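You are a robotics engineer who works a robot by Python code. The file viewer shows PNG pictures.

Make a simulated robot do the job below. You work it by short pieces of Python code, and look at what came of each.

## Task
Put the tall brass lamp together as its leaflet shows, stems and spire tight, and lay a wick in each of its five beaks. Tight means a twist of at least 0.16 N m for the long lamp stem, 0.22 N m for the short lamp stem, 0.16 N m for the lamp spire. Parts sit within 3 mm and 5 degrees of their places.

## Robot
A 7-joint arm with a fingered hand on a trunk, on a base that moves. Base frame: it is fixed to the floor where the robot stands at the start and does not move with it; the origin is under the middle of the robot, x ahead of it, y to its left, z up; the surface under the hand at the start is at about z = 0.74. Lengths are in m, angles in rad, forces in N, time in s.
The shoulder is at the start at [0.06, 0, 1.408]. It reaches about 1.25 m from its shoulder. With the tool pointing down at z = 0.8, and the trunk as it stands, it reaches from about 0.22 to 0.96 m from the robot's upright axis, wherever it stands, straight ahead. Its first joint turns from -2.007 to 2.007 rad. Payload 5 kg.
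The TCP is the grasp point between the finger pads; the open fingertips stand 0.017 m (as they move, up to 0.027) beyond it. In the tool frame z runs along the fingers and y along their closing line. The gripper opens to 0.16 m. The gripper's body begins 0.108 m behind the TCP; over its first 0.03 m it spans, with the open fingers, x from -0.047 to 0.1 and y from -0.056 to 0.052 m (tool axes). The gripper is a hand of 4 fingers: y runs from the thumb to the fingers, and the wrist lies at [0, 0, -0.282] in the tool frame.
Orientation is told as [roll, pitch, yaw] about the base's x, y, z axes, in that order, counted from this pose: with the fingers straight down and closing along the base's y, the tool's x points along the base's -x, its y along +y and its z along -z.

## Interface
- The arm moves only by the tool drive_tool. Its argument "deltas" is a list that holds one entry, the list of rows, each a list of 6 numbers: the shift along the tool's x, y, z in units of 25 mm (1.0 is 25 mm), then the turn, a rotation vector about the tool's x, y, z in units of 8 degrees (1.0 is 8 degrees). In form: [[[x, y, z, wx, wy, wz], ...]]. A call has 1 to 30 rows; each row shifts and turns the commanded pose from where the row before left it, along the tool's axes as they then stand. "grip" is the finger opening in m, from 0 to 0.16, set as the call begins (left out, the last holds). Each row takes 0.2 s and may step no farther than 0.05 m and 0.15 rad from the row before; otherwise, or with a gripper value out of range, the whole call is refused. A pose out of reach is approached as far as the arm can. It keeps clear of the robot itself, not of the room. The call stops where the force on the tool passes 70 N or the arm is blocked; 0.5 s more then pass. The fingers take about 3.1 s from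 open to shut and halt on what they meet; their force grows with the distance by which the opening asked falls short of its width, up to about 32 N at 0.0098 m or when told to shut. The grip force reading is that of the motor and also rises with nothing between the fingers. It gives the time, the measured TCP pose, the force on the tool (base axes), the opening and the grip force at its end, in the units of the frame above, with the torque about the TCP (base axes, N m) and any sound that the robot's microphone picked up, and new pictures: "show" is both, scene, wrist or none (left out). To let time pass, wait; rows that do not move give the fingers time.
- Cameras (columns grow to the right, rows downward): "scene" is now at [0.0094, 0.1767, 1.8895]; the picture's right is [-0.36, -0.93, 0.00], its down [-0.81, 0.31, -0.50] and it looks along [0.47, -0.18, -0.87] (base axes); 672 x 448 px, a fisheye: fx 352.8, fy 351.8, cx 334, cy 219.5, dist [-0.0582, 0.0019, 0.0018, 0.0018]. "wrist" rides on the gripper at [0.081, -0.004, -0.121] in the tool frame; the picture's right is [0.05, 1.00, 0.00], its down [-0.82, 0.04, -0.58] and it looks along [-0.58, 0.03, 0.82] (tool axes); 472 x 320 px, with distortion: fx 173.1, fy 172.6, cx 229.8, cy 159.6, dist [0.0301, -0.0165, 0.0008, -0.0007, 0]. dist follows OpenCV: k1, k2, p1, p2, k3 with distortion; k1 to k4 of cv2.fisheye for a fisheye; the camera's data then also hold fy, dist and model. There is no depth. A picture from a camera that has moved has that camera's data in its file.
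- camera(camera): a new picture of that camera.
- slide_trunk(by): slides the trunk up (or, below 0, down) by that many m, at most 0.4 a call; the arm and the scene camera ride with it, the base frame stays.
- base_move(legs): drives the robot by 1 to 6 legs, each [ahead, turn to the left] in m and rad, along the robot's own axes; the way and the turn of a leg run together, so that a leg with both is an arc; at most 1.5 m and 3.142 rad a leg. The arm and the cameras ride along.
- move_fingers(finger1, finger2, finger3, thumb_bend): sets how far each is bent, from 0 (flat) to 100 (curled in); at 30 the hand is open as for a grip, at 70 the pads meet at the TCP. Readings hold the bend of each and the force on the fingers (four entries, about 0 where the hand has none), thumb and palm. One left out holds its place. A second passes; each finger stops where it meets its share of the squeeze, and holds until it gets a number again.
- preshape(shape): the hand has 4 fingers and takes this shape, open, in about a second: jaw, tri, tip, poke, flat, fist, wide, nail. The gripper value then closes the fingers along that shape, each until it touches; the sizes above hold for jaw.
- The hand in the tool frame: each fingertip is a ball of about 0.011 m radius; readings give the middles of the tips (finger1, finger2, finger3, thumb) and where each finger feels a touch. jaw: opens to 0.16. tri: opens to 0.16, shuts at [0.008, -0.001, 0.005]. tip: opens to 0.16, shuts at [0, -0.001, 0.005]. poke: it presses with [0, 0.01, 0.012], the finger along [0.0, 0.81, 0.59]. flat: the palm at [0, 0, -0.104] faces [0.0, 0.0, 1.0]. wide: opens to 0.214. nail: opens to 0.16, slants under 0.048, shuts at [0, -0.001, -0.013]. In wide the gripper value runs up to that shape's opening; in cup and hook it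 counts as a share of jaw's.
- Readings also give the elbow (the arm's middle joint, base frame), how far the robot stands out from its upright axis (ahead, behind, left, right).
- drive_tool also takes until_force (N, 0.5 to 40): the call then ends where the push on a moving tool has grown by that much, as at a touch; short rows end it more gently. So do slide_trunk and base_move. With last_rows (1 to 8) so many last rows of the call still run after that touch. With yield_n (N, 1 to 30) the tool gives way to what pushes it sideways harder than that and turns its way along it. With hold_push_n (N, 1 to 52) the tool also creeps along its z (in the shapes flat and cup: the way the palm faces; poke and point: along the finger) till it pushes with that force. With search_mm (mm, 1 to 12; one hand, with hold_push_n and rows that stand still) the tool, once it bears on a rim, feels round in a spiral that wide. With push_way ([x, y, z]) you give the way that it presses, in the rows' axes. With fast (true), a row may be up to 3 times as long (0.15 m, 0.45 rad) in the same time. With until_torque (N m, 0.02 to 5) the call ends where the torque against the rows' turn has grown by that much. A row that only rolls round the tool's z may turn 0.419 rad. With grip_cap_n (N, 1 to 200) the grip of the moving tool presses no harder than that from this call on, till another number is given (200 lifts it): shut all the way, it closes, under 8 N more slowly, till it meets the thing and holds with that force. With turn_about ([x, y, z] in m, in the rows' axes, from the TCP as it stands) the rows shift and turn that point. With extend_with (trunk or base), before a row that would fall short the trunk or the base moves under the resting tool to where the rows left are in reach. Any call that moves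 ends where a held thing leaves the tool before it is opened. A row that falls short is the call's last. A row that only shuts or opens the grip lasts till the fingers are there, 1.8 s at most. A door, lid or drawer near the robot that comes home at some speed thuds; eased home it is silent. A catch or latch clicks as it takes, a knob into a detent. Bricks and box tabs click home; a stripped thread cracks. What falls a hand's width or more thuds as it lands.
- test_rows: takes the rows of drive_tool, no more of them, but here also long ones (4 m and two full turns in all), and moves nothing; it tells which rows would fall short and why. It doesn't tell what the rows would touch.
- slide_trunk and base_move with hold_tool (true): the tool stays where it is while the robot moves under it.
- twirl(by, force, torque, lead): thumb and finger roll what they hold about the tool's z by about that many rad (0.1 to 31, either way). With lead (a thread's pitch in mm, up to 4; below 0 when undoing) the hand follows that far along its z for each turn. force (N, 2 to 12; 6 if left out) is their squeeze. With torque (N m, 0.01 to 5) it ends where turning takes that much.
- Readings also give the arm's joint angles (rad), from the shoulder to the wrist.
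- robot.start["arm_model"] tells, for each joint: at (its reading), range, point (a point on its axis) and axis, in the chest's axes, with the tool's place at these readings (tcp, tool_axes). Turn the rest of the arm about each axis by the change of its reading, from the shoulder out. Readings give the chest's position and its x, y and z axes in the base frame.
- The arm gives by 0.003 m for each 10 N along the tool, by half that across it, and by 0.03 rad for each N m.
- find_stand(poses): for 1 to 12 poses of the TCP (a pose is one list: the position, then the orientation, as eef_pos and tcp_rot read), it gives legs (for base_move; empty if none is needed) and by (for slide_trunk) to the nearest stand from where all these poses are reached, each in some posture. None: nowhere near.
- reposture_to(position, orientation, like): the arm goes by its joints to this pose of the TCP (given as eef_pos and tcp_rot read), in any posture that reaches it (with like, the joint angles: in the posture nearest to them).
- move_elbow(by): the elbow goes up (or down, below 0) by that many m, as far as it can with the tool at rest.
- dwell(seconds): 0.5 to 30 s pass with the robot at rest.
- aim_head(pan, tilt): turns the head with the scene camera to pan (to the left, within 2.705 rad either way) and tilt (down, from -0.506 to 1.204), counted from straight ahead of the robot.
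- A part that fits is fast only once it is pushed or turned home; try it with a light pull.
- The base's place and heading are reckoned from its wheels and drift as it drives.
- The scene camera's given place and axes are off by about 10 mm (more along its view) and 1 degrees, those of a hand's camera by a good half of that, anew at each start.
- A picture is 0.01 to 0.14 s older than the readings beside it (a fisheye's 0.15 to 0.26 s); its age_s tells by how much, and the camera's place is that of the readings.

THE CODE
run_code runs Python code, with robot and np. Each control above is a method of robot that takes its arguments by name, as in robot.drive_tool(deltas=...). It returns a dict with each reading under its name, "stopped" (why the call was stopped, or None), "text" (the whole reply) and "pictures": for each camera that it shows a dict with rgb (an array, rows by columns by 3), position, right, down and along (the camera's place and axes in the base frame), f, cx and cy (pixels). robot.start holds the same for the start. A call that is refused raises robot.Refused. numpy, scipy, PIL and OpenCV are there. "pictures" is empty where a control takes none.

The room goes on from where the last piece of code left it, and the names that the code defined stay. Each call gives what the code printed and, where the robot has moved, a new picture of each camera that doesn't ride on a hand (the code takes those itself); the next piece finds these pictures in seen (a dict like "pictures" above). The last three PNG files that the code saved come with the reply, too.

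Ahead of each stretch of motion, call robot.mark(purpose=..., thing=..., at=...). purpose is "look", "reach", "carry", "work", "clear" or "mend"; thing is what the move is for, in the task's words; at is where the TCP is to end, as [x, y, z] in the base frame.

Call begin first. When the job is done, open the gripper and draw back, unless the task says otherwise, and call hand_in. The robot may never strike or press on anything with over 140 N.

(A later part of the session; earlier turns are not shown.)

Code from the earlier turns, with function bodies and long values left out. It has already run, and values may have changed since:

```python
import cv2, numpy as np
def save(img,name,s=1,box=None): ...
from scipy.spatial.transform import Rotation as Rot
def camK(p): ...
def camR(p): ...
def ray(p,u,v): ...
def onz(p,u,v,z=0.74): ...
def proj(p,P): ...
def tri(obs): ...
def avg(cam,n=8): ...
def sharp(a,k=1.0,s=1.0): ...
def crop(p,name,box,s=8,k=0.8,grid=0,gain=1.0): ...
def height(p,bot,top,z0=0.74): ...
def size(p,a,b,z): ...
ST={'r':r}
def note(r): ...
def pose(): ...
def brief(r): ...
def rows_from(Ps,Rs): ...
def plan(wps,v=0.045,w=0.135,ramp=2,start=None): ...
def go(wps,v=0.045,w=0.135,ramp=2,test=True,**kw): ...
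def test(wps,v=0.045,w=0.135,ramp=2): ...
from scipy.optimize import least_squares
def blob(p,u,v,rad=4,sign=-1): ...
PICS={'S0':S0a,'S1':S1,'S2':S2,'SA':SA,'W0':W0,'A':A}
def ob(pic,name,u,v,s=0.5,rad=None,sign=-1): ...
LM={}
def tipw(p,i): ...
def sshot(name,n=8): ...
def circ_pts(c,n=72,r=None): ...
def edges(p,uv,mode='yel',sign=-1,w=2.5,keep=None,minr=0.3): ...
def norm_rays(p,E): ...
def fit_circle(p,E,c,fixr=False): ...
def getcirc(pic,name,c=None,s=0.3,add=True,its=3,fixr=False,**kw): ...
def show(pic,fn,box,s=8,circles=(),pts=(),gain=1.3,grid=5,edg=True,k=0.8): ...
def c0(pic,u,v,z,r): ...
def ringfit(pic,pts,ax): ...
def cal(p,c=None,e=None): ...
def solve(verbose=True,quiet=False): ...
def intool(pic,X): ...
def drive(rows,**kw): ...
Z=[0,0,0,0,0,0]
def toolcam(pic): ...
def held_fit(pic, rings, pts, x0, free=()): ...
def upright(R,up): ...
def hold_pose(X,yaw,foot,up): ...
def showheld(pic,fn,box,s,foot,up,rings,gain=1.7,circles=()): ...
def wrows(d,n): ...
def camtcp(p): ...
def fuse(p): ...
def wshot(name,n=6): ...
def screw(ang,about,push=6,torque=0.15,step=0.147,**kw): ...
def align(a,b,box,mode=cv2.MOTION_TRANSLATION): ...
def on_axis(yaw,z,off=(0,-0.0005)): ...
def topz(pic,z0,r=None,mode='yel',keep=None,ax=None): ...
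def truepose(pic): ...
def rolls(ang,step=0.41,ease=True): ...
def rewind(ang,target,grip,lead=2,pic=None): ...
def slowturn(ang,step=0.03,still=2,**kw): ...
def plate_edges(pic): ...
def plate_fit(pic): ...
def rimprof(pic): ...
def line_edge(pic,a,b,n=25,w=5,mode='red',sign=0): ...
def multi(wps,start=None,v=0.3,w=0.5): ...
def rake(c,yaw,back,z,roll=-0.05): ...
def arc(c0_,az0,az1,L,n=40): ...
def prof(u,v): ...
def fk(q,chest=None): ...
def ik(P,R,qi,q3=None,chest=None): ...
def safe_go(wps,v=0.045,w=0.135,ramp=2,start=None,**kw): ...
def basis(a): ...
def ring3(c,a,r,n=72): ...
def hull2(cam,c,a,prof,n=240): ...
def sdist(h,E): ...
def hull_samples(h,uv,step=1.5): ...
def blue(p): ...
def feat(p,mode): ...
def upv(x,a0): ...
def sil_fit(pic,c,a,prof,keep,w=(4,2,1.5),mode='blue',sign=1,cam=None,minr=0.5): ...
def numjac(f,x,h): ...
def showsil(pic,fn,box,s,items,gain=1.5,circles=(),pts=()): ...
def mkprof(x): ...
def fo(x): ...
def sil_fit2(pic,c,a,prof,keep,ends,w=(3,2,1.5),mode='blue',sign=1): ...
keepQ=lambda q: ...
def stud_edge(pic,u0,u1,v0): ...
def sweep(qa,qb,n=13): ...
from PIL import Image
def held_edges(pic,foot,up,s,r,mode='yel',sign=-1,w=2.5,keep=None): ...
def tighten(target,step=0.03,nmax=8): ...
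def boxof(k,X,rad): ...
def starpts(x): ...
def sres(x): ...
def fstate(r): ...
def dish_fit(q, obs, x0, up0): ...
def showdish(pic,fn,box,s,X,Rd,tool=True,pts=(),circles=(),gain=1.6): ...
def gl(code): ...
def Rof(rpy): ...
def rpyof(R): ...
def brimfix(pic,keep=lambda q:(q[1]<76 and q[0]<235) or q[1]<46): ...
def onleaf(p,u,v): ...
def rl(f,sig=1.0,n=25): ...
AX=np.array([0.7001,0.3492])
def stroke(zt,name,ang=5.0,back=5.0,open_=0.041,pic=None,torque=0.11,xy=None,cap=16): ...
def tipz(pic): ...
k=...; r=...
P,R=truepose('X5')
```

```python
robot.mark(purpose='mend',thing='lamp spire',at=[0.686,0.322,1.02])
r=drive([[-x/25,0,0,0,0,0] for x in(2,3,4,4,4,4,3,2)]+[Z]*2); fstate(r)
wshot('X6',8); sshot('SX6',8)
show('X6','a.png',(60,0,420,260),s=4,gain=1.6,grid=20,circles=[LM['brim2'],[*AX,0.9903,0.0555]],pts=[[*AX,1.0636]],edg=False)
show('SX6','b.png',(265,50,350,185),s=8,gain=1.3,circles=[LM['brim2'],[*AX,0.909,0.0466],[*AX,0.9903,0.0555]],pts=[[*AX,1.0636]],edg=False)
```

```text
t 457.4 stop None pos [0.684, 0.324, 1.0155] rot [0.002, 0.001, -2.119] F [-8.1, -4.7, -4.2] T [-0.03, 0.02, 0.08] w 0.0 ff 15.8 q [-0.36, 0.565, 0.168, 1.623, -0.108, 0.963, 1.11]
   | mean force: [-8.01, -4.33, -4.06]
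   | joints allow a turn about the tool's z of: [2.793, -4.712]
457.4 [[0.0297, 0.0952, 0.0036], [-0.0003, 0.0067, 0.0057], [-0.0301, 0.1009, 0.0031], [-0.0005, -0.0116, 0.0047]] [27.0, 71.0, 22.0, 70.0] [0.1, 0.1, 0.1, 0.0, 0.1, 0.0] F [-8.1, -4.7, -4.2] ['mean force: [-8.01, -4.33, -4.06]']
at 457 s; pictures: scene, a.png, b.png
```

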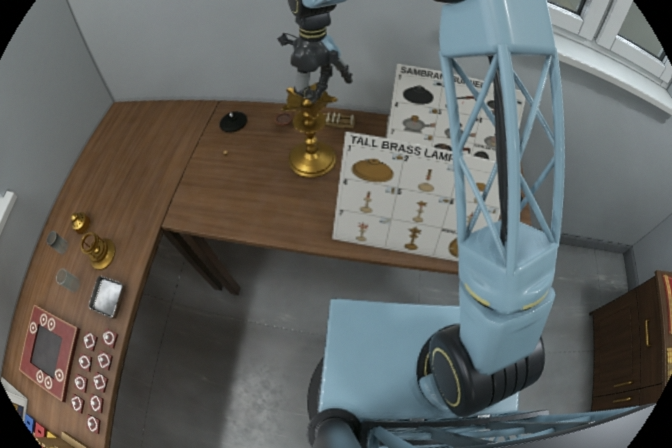

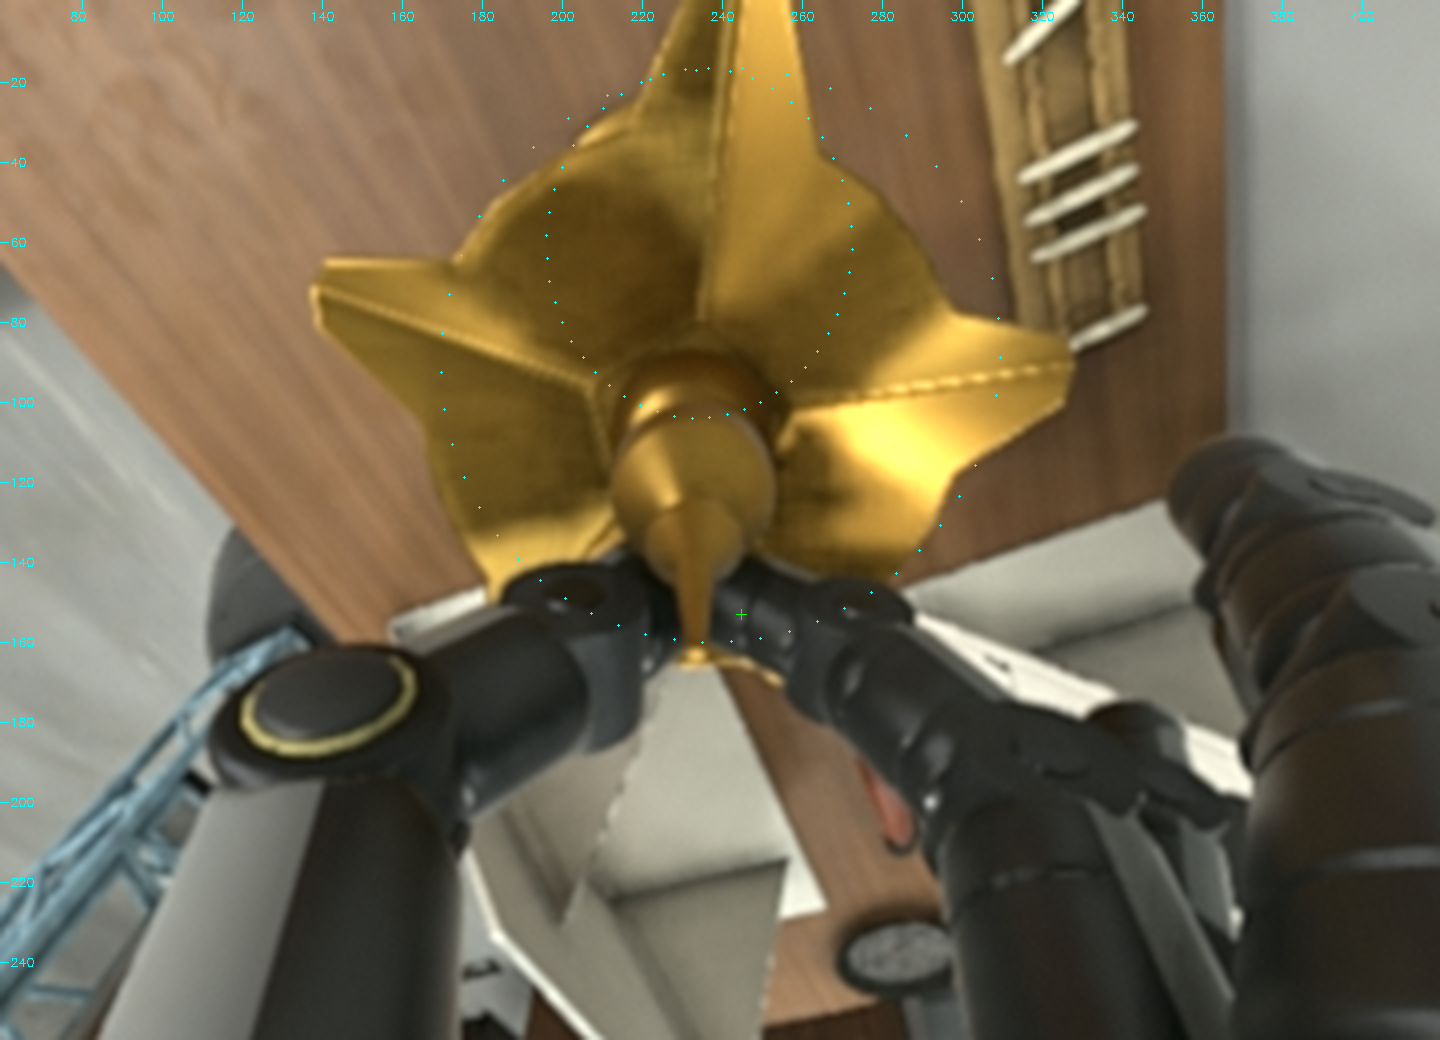

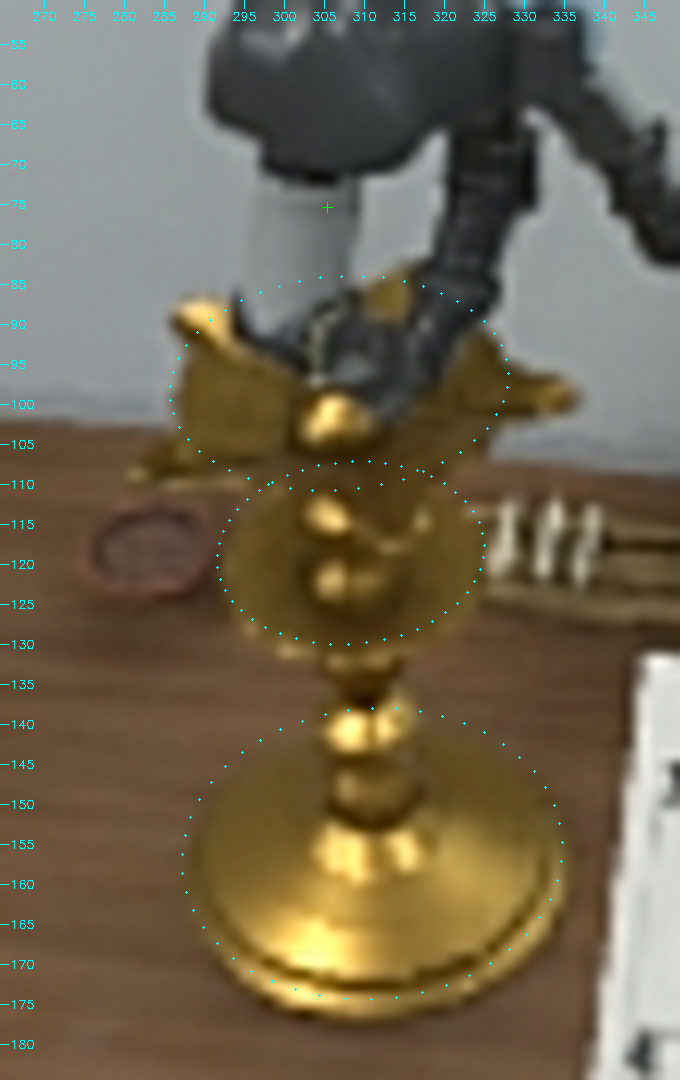

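```python
print(ST['r']['text'])
for k in ['SV7','SX5','SX6']:
    b0=LM['brim2']+([-0.009,-0.002,0,0] if k=='SX6' else [0,0,0,0])
    getcirc(k,'tmp',c=b0,add=False,mode='yel',w=2.5,fixr=True,keep=lambda q:q[1]>148)
ox6=dict(f=[(234.5,80.5),(207,95.5),(257,101)],t=[(137.5,72),(328,90)],n=[(218,30),(265,37),(297.5,77.5),(298.5,118),(173.5,64.5),(165,104)],h=[])
Xx,Rx=dish_fit(cal(PICS['X6']),ox6,[0.695,0.342,0.9706],Rot.from_euler('z',-0.25).as_matrix())
ox5=dict(f=[(233.5,83.5),(207,100),(256.5,103.5)],t=[(138,77),(325,93)],n=[(217.5,36),(263,42),(295.5,80),(297,122),(173.5,67.5),(165,108)],h=[])
Xx5,Rx5=dish_fit(cal(PICS['X5']),ox5,[0.71,0.36,0.975],Rot.from_euler('z',-0.25).as_matrix())
showdish('X6','a.png',(110,0,370,200),5,Xx,Rx,tool=False,pts=[Xx+Rx[:,2]*0.093])
Image.fromarray(np.clip(PICS['SX6']['f32']*1.2,0,255).astype(np.uint8)).crop((230,0,560,260)).resize((1320,1040),Image.LANCZOS).save('b.png')
```

```text
time_s: 457.4
eef_pos: [0.684, 0.324, 1.0155]
tcp_rot: [0.002, 0.001, -2.119]
ft_force: [-8.1, -4.7, -4.2]
mean force: [-8.01, -4.33, -4.06]
ft_torque: [-0.03, 0.02, 0.08]
width: 0.0
finger_force: 15.8
shape: tip
bend: [27.0, 71.0, 22.0, 70.0]
finger forces: [0.1, 0.1, 0.1, 0.0, 0.1, 0.0]
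fingertips: [[0.0297, 0.0952, 0.0036], [-0.0003, 0.0067, 0.0057], [-0.0301, 0.1009, 0.0031], [-0.0005, -0.0116, 0.0047]]
joint angles: [-0.36, 0.565, 0.168, 1.623, -0.108, 0.963, 1.11]
elbow: [0.3423, 0.1124, 1.5231]
joints allow a turn about the tool's z of: [2.793, -4.712]
trunk travel left (down, up): [-0.481, 0.509]
robot x, y, heading: [0.004, 0.0009, -0.002]
stands out: [0.797, 0.31, 0.423, 0.35]
chest position: [-0.0004, -0.0, 1.1267]
chest axes: [[1.0, 0.0001, 0.0002], [-0.0001, 1.0, 0.0], [-0.0002, 0.0, 1.0]]
head pan, tilt: [0.101, 1.052]
SV7 tmp [0.7    0.3492 0.7431 0.0749] 45
SX5 tmp [0.7012 0.3477 0.7431 0.0749] 34
SX6 tmp [0.6915 0.3454 0.7431 0.0749] 49
dish [0.6923 0.3458 0.9722] up [0.016  0.0031 0.9999] beak [ 0.9647 -0.2631 -0.0147] rms 0.84
dish [0.7063 0.363  0.9762] up [0.052  0.0333 0.9981] beak [ 0.9635 -0.2644 -0.0414] rms 0.81
at 457 s; pictures: a.png, b.png
```

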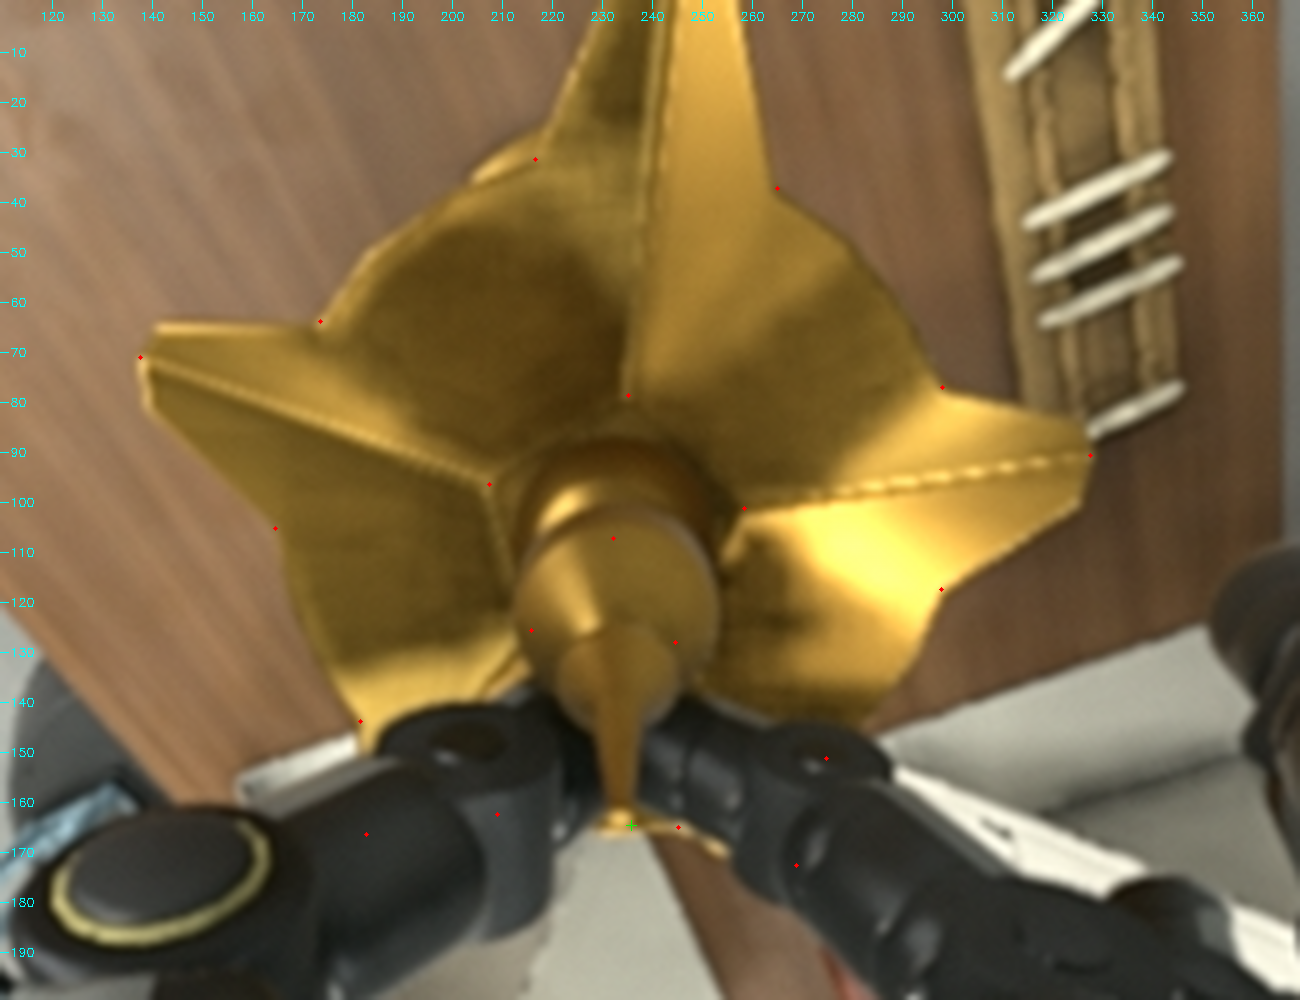

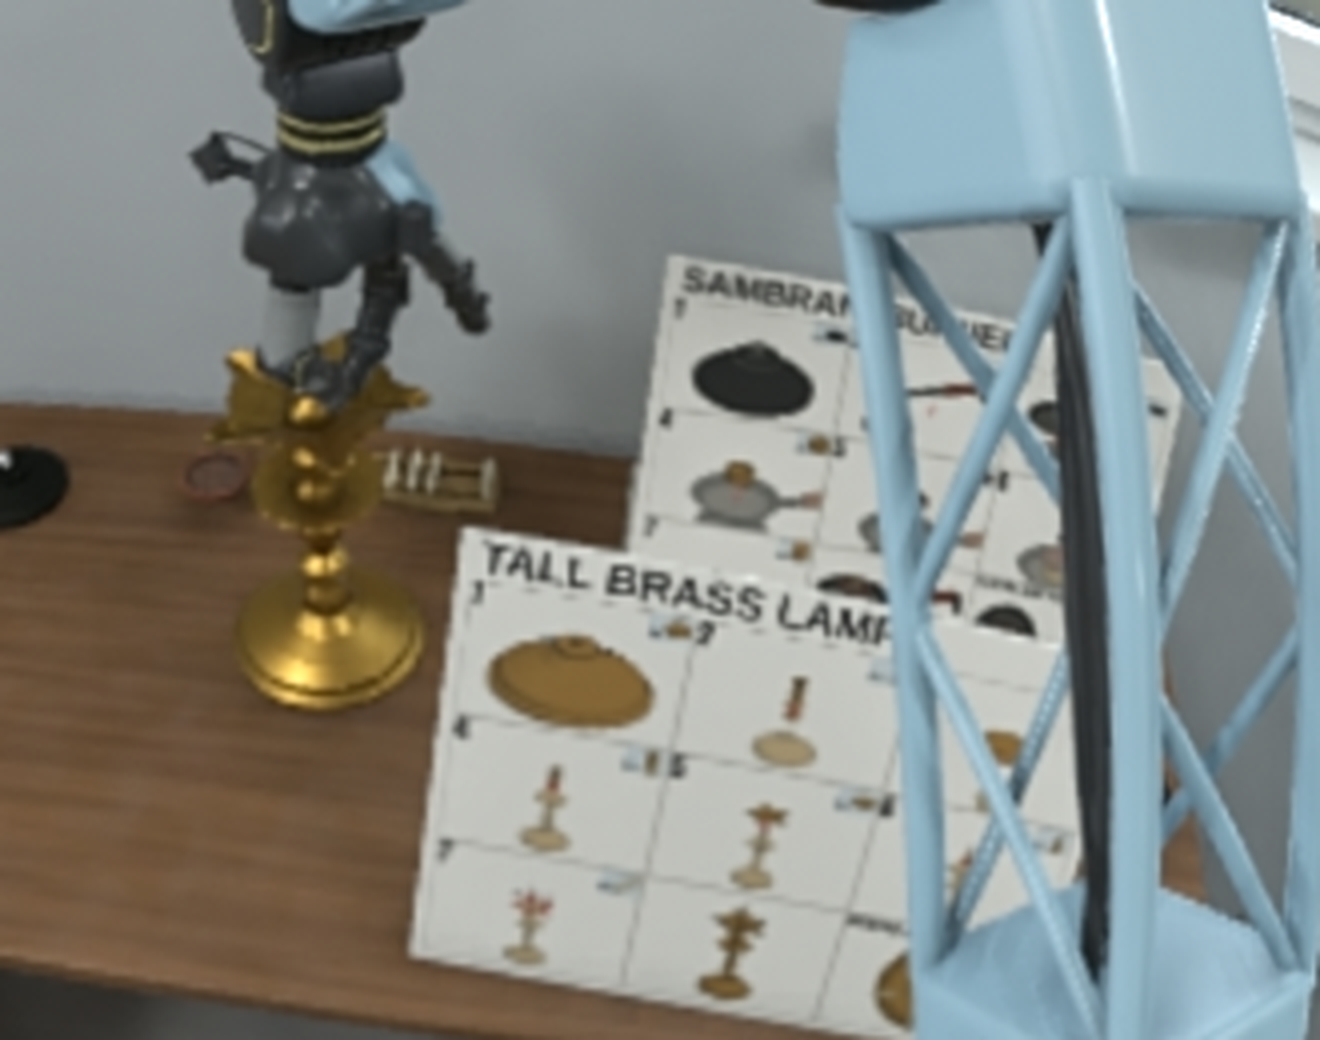

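```python
r=drive([Z]*5,grip=0.046); fstate(r)
wshot('X7',8); sshot('SX7',8)
cb=getcirc('SX7','tmp',c=[0.6915,0.3454,0.7431,0.0749],add=False,mode='yel',w=2.5,fixr=True,keep=lambda q:q[1]>148)
show('X7','a.png',(110,0,370,200),5,gain=1.6,grid=10,edg=False,circles=[[*cb[:2],0.9903,0.0555],[*cb[:2],1.016,0.0145]],pts=[[*cb[:2],1.0636]])
```

```text
t 459.6 stop None pos [0.6841, 0.3241, 1.0153] rot [0.002, -0.001, -2.119] F [-0.2, -0.4, -0.3] T [0.03, 0.03, -0.01] w 0.0461 ff 0.0 q [-0.358, 0.564, 0.168, 1.625, -0.108, 0.963, 1.11]
   | mean force: [-1.56, -1.38, -0.56]
   | joints allow a turn about the tool's z of: [2.793, -4.712]
459.6 [[0.0292, 0.1243, -0.0145], [0.0007, 0.0327, 0.006], [-0.031, 0.1251, -0.0153], [0.0002, -0.0357, 0.0044]] [2.0, 59.0, 2.0, 58.0] [0.0, 0.0, 0.1, 0.1, 0.0, 0.0] F [-0.2, -0.4, -0.3] ['mean force: [-1.56, -1.38, -0.56]']
SX7 tmp [0.691  0.3454 0.7431 0.0749] 49
at 460 s; pictures: scene, a.png
```

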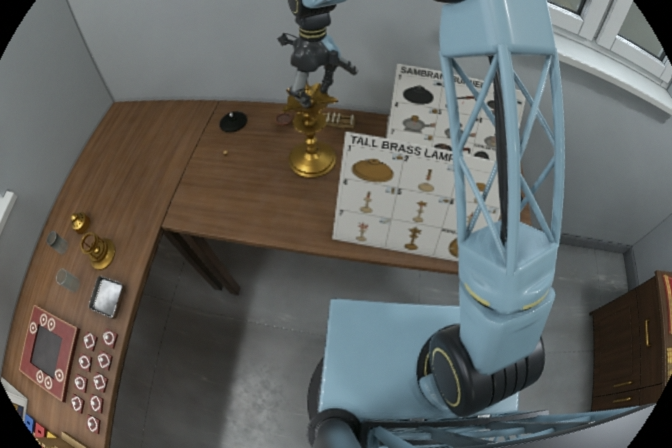

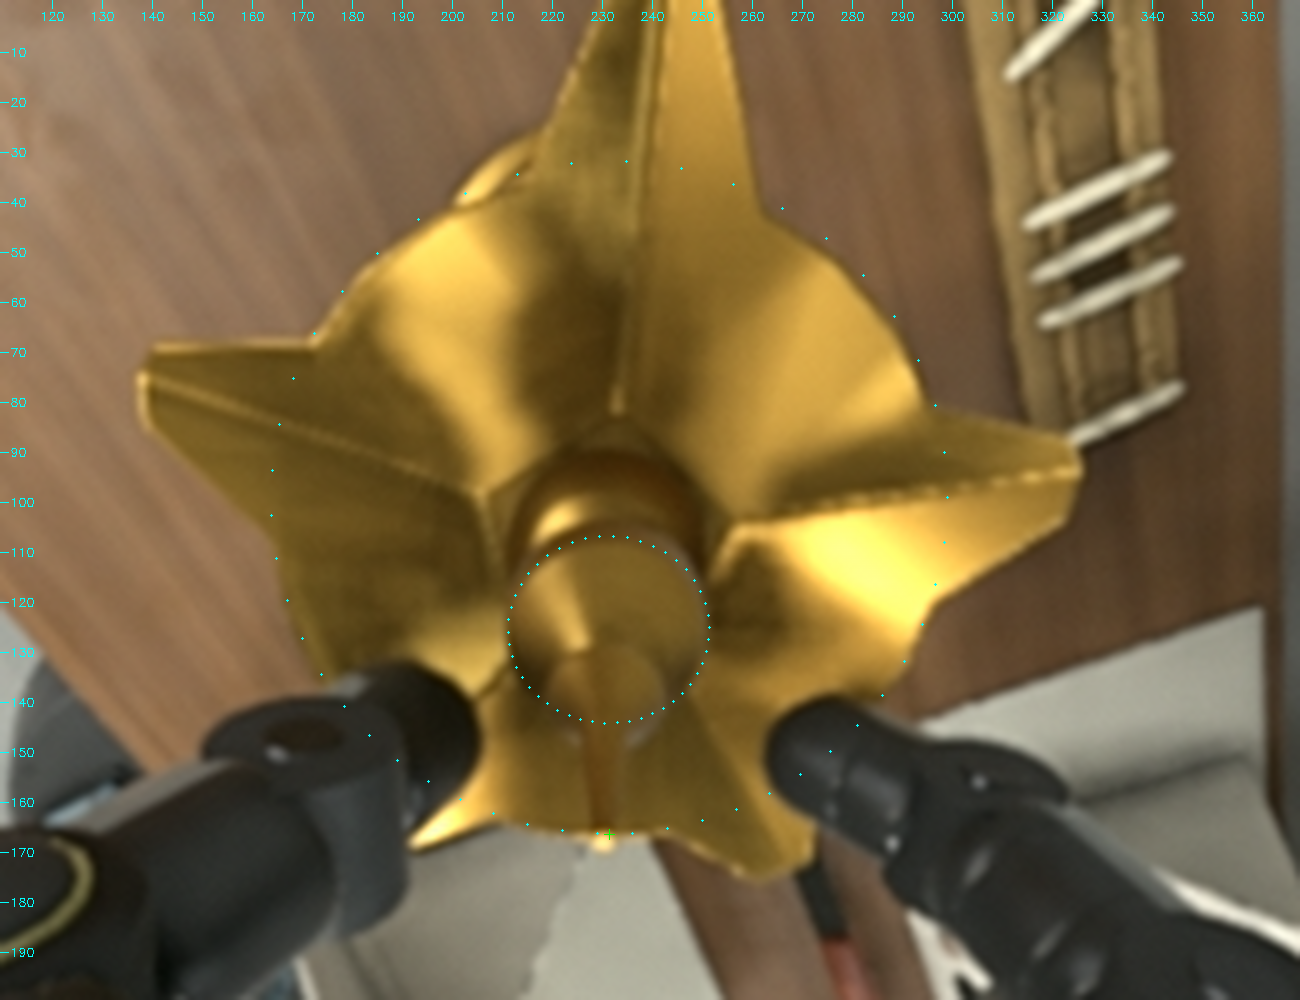

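```python
ox7=dict(f=[(233,82.5),(205.5,98),(256,104.5)],t=[(137.3,74),(326,93.5),(262,175.5)],n=[(217,35),(262,42),(295,81),(296.5,121),(172.3,68),(164,106),(243.5,166.3)],h=[])
Xx,Rx=dish_fit(cal(PICS['X7']),ox7,[0.691,0.345,0.9706],Rot.from_euler('z',-0.25).as_matrix())
p=cal(PICS['X7']); print(onz(p,*blob(PICS['X7'],230,168,3,1),1.0636))
AX=np.array([0.6906,0.3445]); P,R=truepose('X7'); print(P)
r=safe_go([([*AX,1.0155],[0,0,-2.119])],v=0.006,start=(P,R))
wshot('X8',8); print(truepose('X8')[0],blob(PICS['X8'],236,197,5,1))
showheld('X8','a.png',(190,100,280,210),8,np.array([0,-0.0003,0.0400]),np.array([0,0,-1.]),[(0.002,0.018),(0.041,0.0145),(0.0885,0.001)],gain=1.8)
```

```text
dish [0.6901 0.3444 0.9717] up [-0.0024  0.0184  0.9998] beak [ 0.9633 -0.2682  0.0072] rms 1.19
[0.6898 0.3444 1.0636]
[0.6833 0.3243 1.0154]
t 461.2 stop None pos [0.6947, 0.3446, 1.0187] rot [0.002, -0.001, -2.119] F [-0.5, -0.3, 0.7] T [-0.01, 0.0, 0.0] w 0.0461 ff 0.0 q [-0.384, 0.597, 0.166, 1.564, -0.112, 0.993, 1.129]
   | joints allow a turn about the tool's z of: [2.618, -4.712]
[0.6937 0.3456 1.0174] [232.0027 197.0701]
at 461 s; pictures: scene, a.png
```

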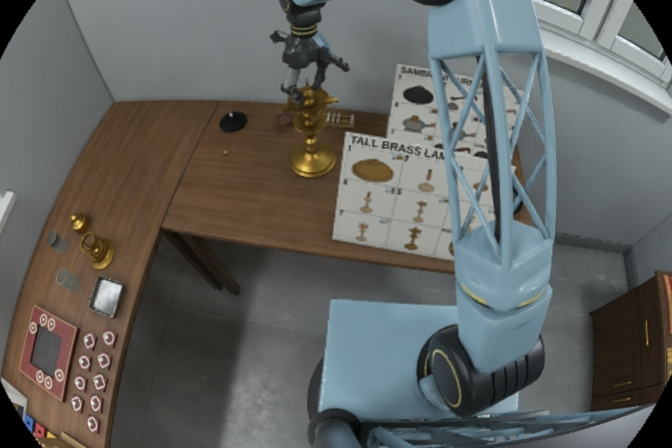

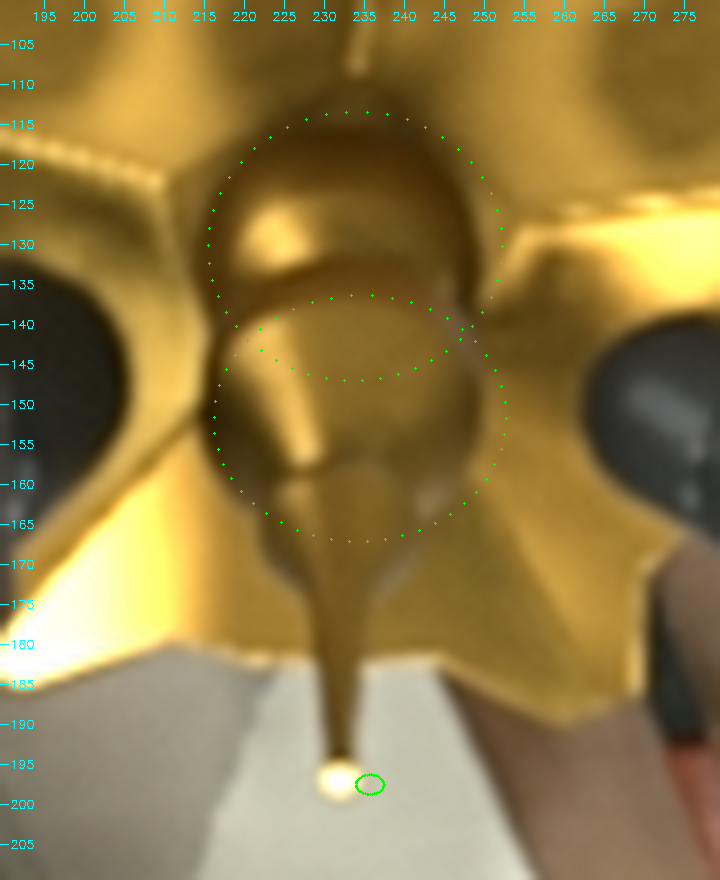

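```python
def spire_in_tool(pic,tipuv,ridge,footpts):
    q=toolcam(pic); P,R=truepose(pic); up=R.T@[0,0,1.]; o=q['position']
    def f(x):
        out=[proj(q,x+0.0885*up)[0]-tipuv]
        for s_,r_,E in((0.041,0.0145,ridge),(0.002,0.0178,footpts)):
            if not len(E): continue
            D=np.array([ray(q,*e) for e in E]); c=x+s_*up; t=((c-o)@up)/(D@up); Q=o+D*t[:,None]; out.append((np.linalg.norm(Q-c,axis=1)-r_)/np.linalg.norm(c-o)*q['f'])
        return np.concatenate(out)
    s=least_squares(f,[0,0,0.04],x_scale=.001); print('foot',s.x,'band',s.x+0.0355*up,'rms',np.sqrt((s.fun**2).mean()).round(2)); return s.x,up
f8,u8=spire_in_tool('X8',np.array([232,197.5]),[(215,149),(218,143),(224,139),(232,137.7),(240,139),(246,143),(249.5,149)],[(215.3,128),(218,121.5),(224,117),(232,115.3),(241,117.5),(247,123),(249.5,130)])
print(P+R@f8 if False else truepose('X8')[0]+truepose('X8')[1]@f8)
print('W3 ref'); spire_in_tool('W3',np.array([236.5,197.8]),[(218,149),(221,142.5),(227,138.3),(235,137),(243,138.3),(249.5,142.5),(253,149)],[(217,128),(220,121),(226,116),(235,114.3),(244,116),(250.5,122),(253,129)])
dd=f8+0.0355*u8-[0,-0.0003,0.005]; print(dd)
r=drive([list(dd/2/.025)+[0,0,0]]*2+[Z]*2,grip=0.038)
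wshot('X9',8); print(truepose('X9')[0],blob(PICS['X9'],236,197,5,1))
showheld('X9','a.png',(190,100,280,210),8,np.array([0,-0.0003,0.0405]),np.array([0,0,-1.]),[(0.002,0.018),(0.041,0.0145),(0.0885,0.001)],gain=1.8)
```

```text
foot [-0.0025 -0.0021  0.0426] band [-0.0025 -0.0021  0.0071] rms 0.3
[0.6906 0.3445 0.9748]
W3 ref
foot [-0.0004  0.0007  0.04  ] band [-0.0003  0.0004  0.0045] rms 0.2
[-0.0025 -0.0018  0.0021]
t 462.4 stop None pos [0.6924, 0.3441, 1.0163] rot [0.002, -0.001, -2.119] F [-0.3, 0.4, 0.3] T [-0.02, 0.03, -0.03] w 0.0368 ff 0.0 q [-0.384, 0.593, 0.166, 1.574, -0.112, 0.984, 1.131]
   | mean force: [-0.06, 0.09, 0.01]
   | joints allow a turn about the tool's z of: [2.618, -4.712]
[0.6918 0.3453 1.0154] [235.7761 197.6707]
at 462 s; pictures: scene, a.png
```

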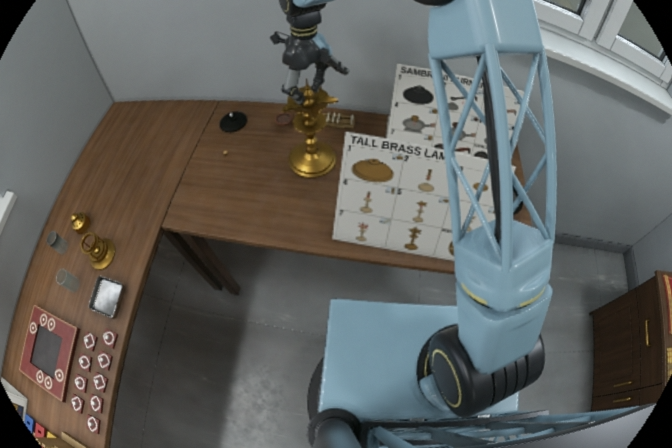

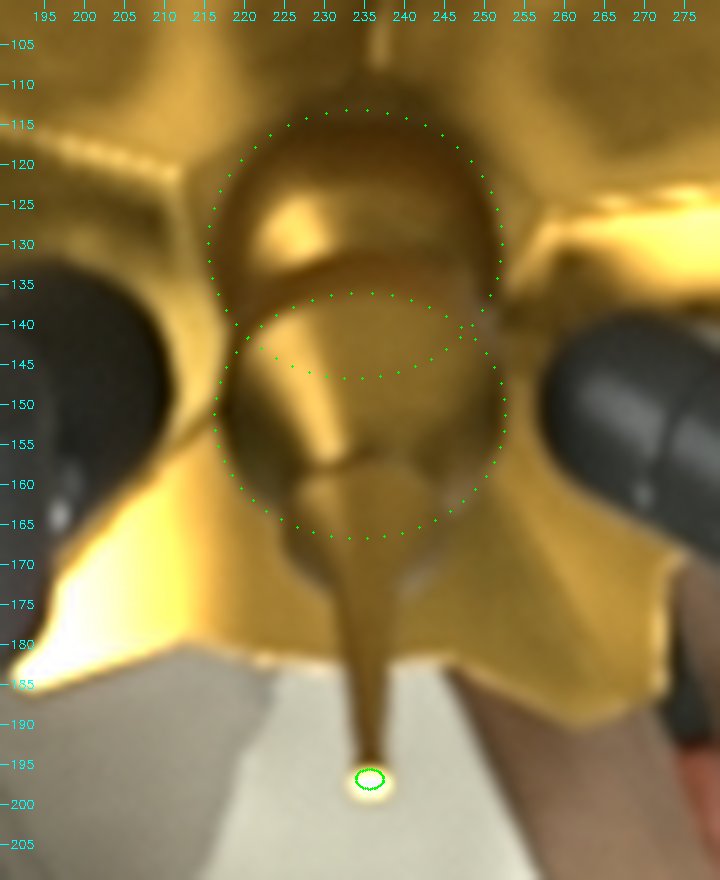

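```python
robot.mark(purpose='work',thing='lamp spire',at=[*map(float,AX),1.0155])
r=drive([Z]*4,grip=0.0,grip_cap_n=32); fstate(r)
def tighten(target,step=0.02,nmax=8):
    for k in range(nmax):
        r=note(robot.drive_tool(deltas=[[[0,0,0,0,0,float(step/np.radians(8))],[0]*6,[0]*6]]))
        print(r['time_s'],r['tcp_rot'],r['joint angles'][6],'T',r['ft_torque'],'F',r['ft_force'],r['width'],[l for l in r['text'].split('\n') if 'sound' in l or 'touch' in l or 'stop' in l])
        if r['ft_torque'][2]>=target or np.hypot(*r['ft_force'][:2])>5 or r['stopped']: break
    return r
if np.hypot(*r['ft_force'][:2])<4: r=tighten(0.2,step=0.02,nmax=5)
wshot('X10',6); print(blob(PICS['X10'],236,197,5,1))
```

```text
t 464.2 stop None pos [0.6915, 0.3451, 1.0147] rot [-0.001, 0.001, -2.115] F [-1.2, 1.1, 1.1] T [-0.07, -0.05, -0.06] w 0.025 ff 32.2 q [-0.38, 0.592, 0.168, 1.58, -0.11, 0.977, 1.126]
   | mean force: [-0.31, 0.43, 0.09]
   | touch: [-, [-0.0004, 0.0148, 0.0064], -, [-0.0012, -0.0147, 0.004]]
   | joints allow a turn about the tool's z of: [2.618, -4.712]
464.2 [[0.0301, 0.1031, 0.0023], [-0.0001, 0.0219, 0.0061], [-0.0305, 0.0997, 0.0036], [-0.0003, -0.0237, 0.0038]] [18.0, 65.0, 22.0, 64.0] [0.0, 27.8, 0.0, 0.0, 29.3, 0.0] F [-1.2, 1.1, 1.1] ['mean force: [-0.31, 0.43, 0.09]', 'touch: [-, [-0.0004, 0.0148, 0.0064], -, [-0.0012, -0.0147, 0.004]]']
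464.9 [0.002, 0.001, -2.132] 1.143 T [-0.01, -0.03, 0.07] F [-0.8, 0.9, 0.4] 0.0248 ['touch: [-, [-0.0002, 0.0144, 0.0064], -, [0.0005, -0.0155, 0.0036]]']
465.6 [0.001, 0.002, -2.144] 1.155 T [-0.02, -0.03, 0.12] F [-0.8, 1.2, 0.0] 0.0248 ['touch: [-, [0.0006, 0.0146, 0.0055], -, [-0.0002, -0.015, 0.0031]]']
466.3 [0.003, 0.002, -2.163] 1.175 T [-0.01, -0.01, 0.22] F [-0.9, 0.0, -0.1] 0.0249 ['touch: [-, [-0.0003, 0.0154, 0.006], -, [0.0003, -0.0147, 0.0039]]']
[236.9897 198.2002]
at 466 s; pictures: scene
```

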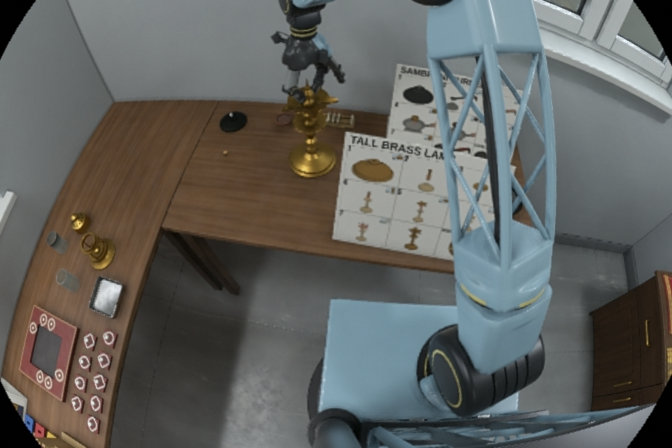

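```python
r=tighten(0.25,step=0.012,nmax=2)
r=note(robot.dwell(seconds=0.5)); print(r['ft_torque'],r['ft_force'],r['tcp_rot'])
wshot('X11',8); print(blob(PICS['X11'],236,197,5,1))
show('X11','a.png',(120,0,360,220),5,gain=1.6,grid=10,edg=False)
```

```text
467.0 [0.002, 0.007, -2.174] 1.178 T [-0.04, -0.06, 0.28] F [-0.3, 0.9, 0.1] 0.0249 ['touch: [-, [0.0005, 0.0143, 0.0062], -, [0.0001, -0.015, 0.0037]]']
[-0.02, -0.06, 0.27] [-1.5, 0.6, -0.2] [0.002, 0.007, -2.174]
[236.7216 197.877 ]
at 468 s; pictures: scene, a.png
```

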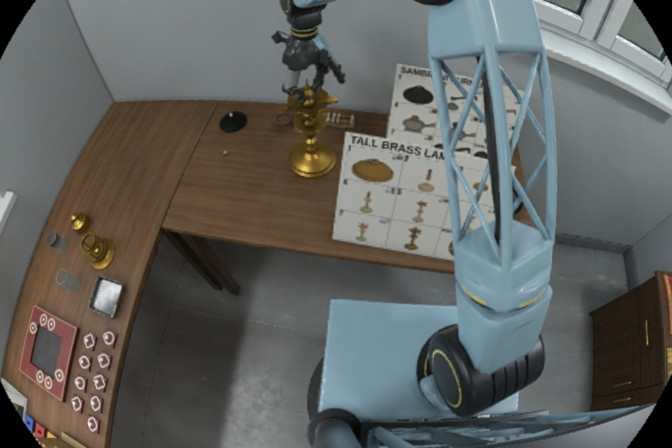

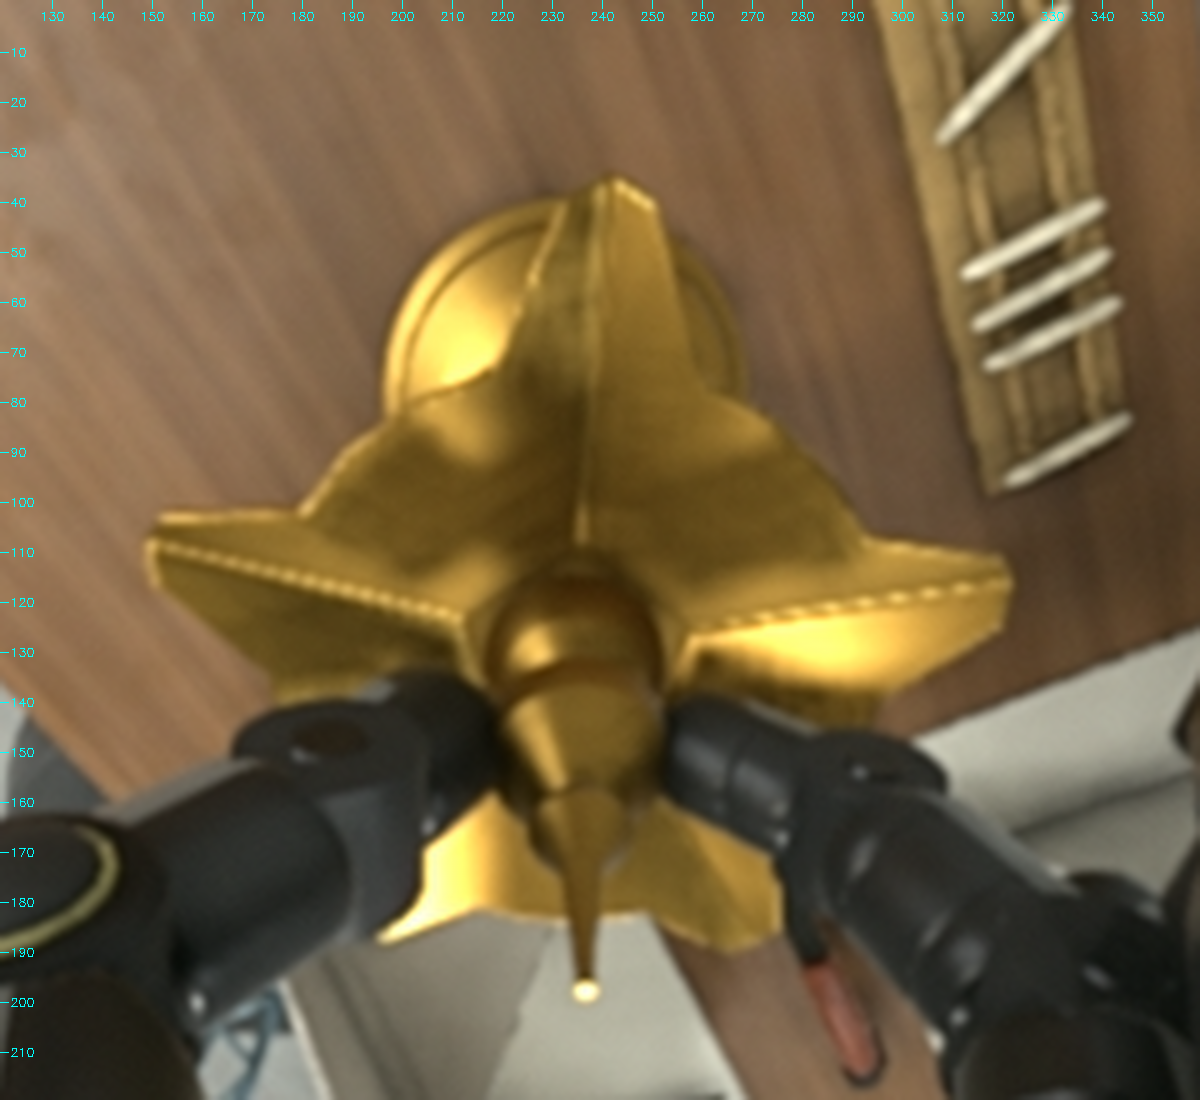

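```python
ox11=dict(f=[(236,107.5),(211.5,123),(258,127)],t=[(241.5,35),(148.8,108),(322.3,116),(269.5,190)],n=[(219.5,72.5),(259,77),(293.3,107),(179.5,101),(249.5,182),(216,182)],h=[])
DX,DR=dish_fit(cal(PICS['X11']),ox11,[0.691,0.345,0.9706],Rot.from_euler('z',-0.27).as_matrix()); print(np.degrees(np.arctan2(DR[1,0],DR[0,0])))
show('X11','a.png',(285,0,365,105),s=10,gain=1.5,grid=5,edg=False,k=1.0)
show('V21','b.png',(280,50,350,155),s=10,gain=1.5,grid=5,edg=False,k=1.0)
for k in PICS:
    q=PICS[k]
    if q['model']!='fisheye':
        p=cal(q); X=np.array([0.86,0.30,0.755]); 
        if (X-p['position'])@p['along']>0:
            u,v=proj(p,X)[0]
            if 10<u<462 and 10<v<310: print(k,int(u),int(v),round(np.linalg.norm(X-p['position']),2),end=' | ')
```

```text
dish [0.6906 0.3451 0.972 ] up [0.0028 0.0158 0.9999] beak [ 0.9632 -0.2688  0.0016] rms 0.9
-15.593988136233147
W0 392 193 0.76 | A 171 178 0.51 | B 12 33 0.44 | C 453 275 0.41 | F1 86 81 0.33 | G1 94 111 0.28 | G2 91 113 0.28 | G3 90 113 0.28 | I1 363 114 0.29 | I2 355 104 0.29 | J0 90 52 0.27 | J2 93 49 0.28 | J2b 94 51 0.27 | J4 94 49 0.28 | J5 113 124 0.3 | J6 124 142 0.31 | K1 347 256 0.27 | L2 119 48 0.34 | N1 265 268 0.37 | N2 394 283 0.4 | Q1 250 154 0.51 | Q2 182 74 0.44 | Q3 166 75 0.37 | Q4 165 74 0.37 | Q5 169 74 0.37 | Q6 173 76 0.36 | Q7 176 69 0.44 | T1 262 303 0.88 | T7 326 95 0.36 | V0 387 129 0.53 | V7 314 109 0.42 | V8 315 113 0.41 | V9 315 113 0.41 | V10 315 113 0.41 | V11 327 107 0.41 | V12 326 107 0.41 | V13 313 109 0.41 | V14 298 113 0.41 | V15 298 113 0.41 | V16 298 113 0.41 | V17 298 113 0.41 | V18 300 113 0.41 | V19 302 113 0.41 | V20 304 116 0.4 | V21 304 115 0.4 | W1 332 285 0.78 | W7 315 37 0.41 | X5 317 62 0.42 | X6 325 46 0.41 | X7 325 46 0.41 | X8 321 61 0.42 | X9 323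 61 0.42 | X10 323 56 0.42 | X11 323 56 0.42 |
at 468 s; pictures: a.png, b.png
```

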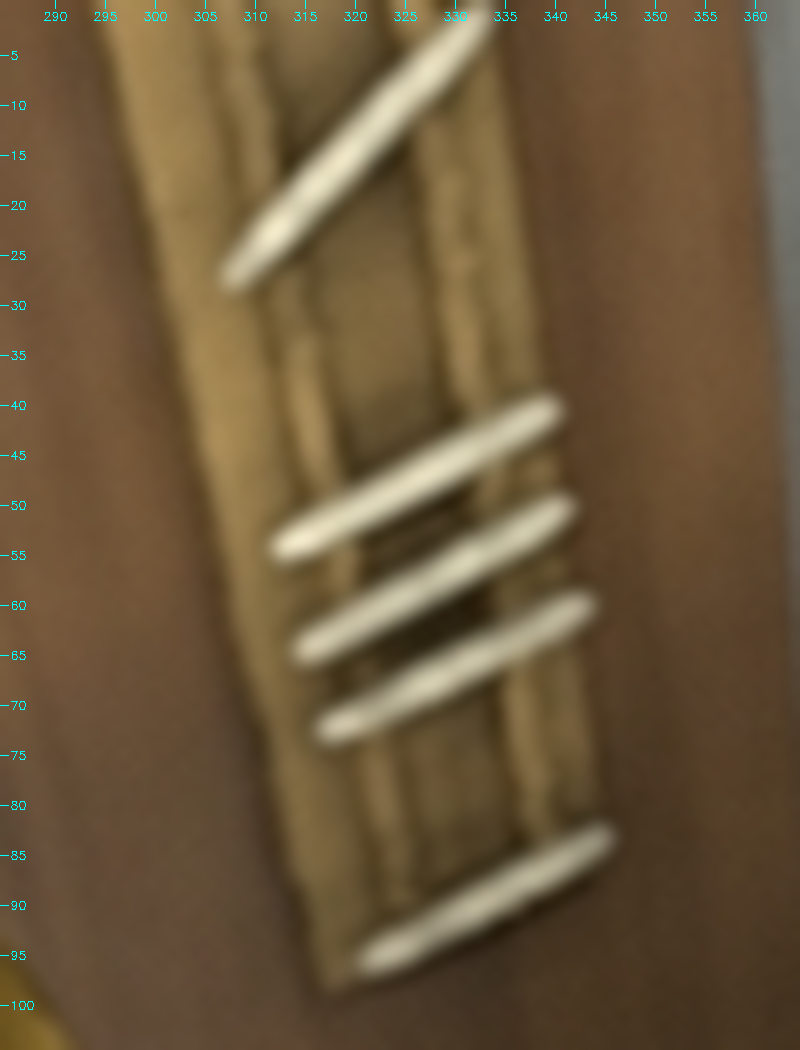

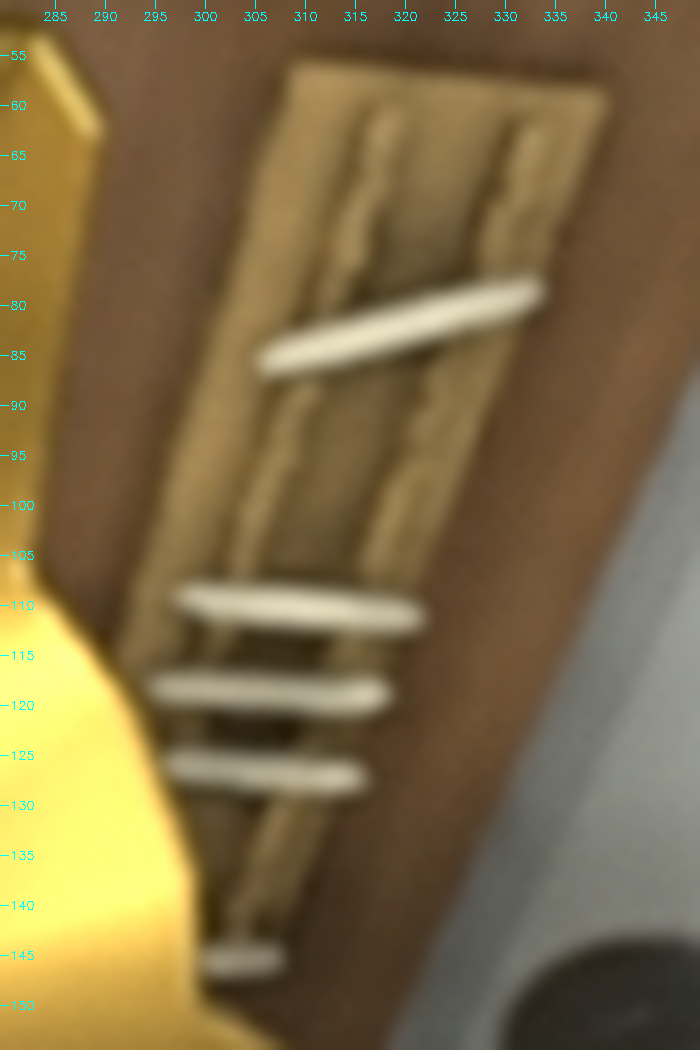

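```python
def boxpts(k,Ps,m=6):
    uv=proj(cal(PICS[k]),Ps); lo=np.maximum(uv.min(0)-m,0).astype(int); hi=np.minimum(uv.max(0)+m,[472,320]).astype(int); return (lo[0],lo[1],hi[0],hi[1])
RK=np.array([[x,y,0.745] for x in(0.825,0.90) for y in(0.22,0.41)])
for k,fn in zip(['G2','J0','K1'],['a.png','b.png','c.png']):
    b=boxpts(k,RK); print(k,b,cal(PICS[k])['position']); s_=int(min(1300/(b[2]-b[0]),1000/(b[3]-b[1]))); show(k,fn,b,s=s_,gain=1.6,grid=10,edg=False,k=1.0)
```

```text
G2 (np.int64(3), np.int64(19), np.int64(171), np.int64(186)) [0.6928 0.274  0.9749]
J0 (np.int64(26), np.int64(0), np.int64(152), np.int64(146)) [0.7111 0.2738 0.9738]
K1 (np.int64(0), np.int64(47), np.int64(472), np.int64(320)) [0.694  0.4403 0.9104]
at 468 s; pictures: a.png, b.png, c.png
```

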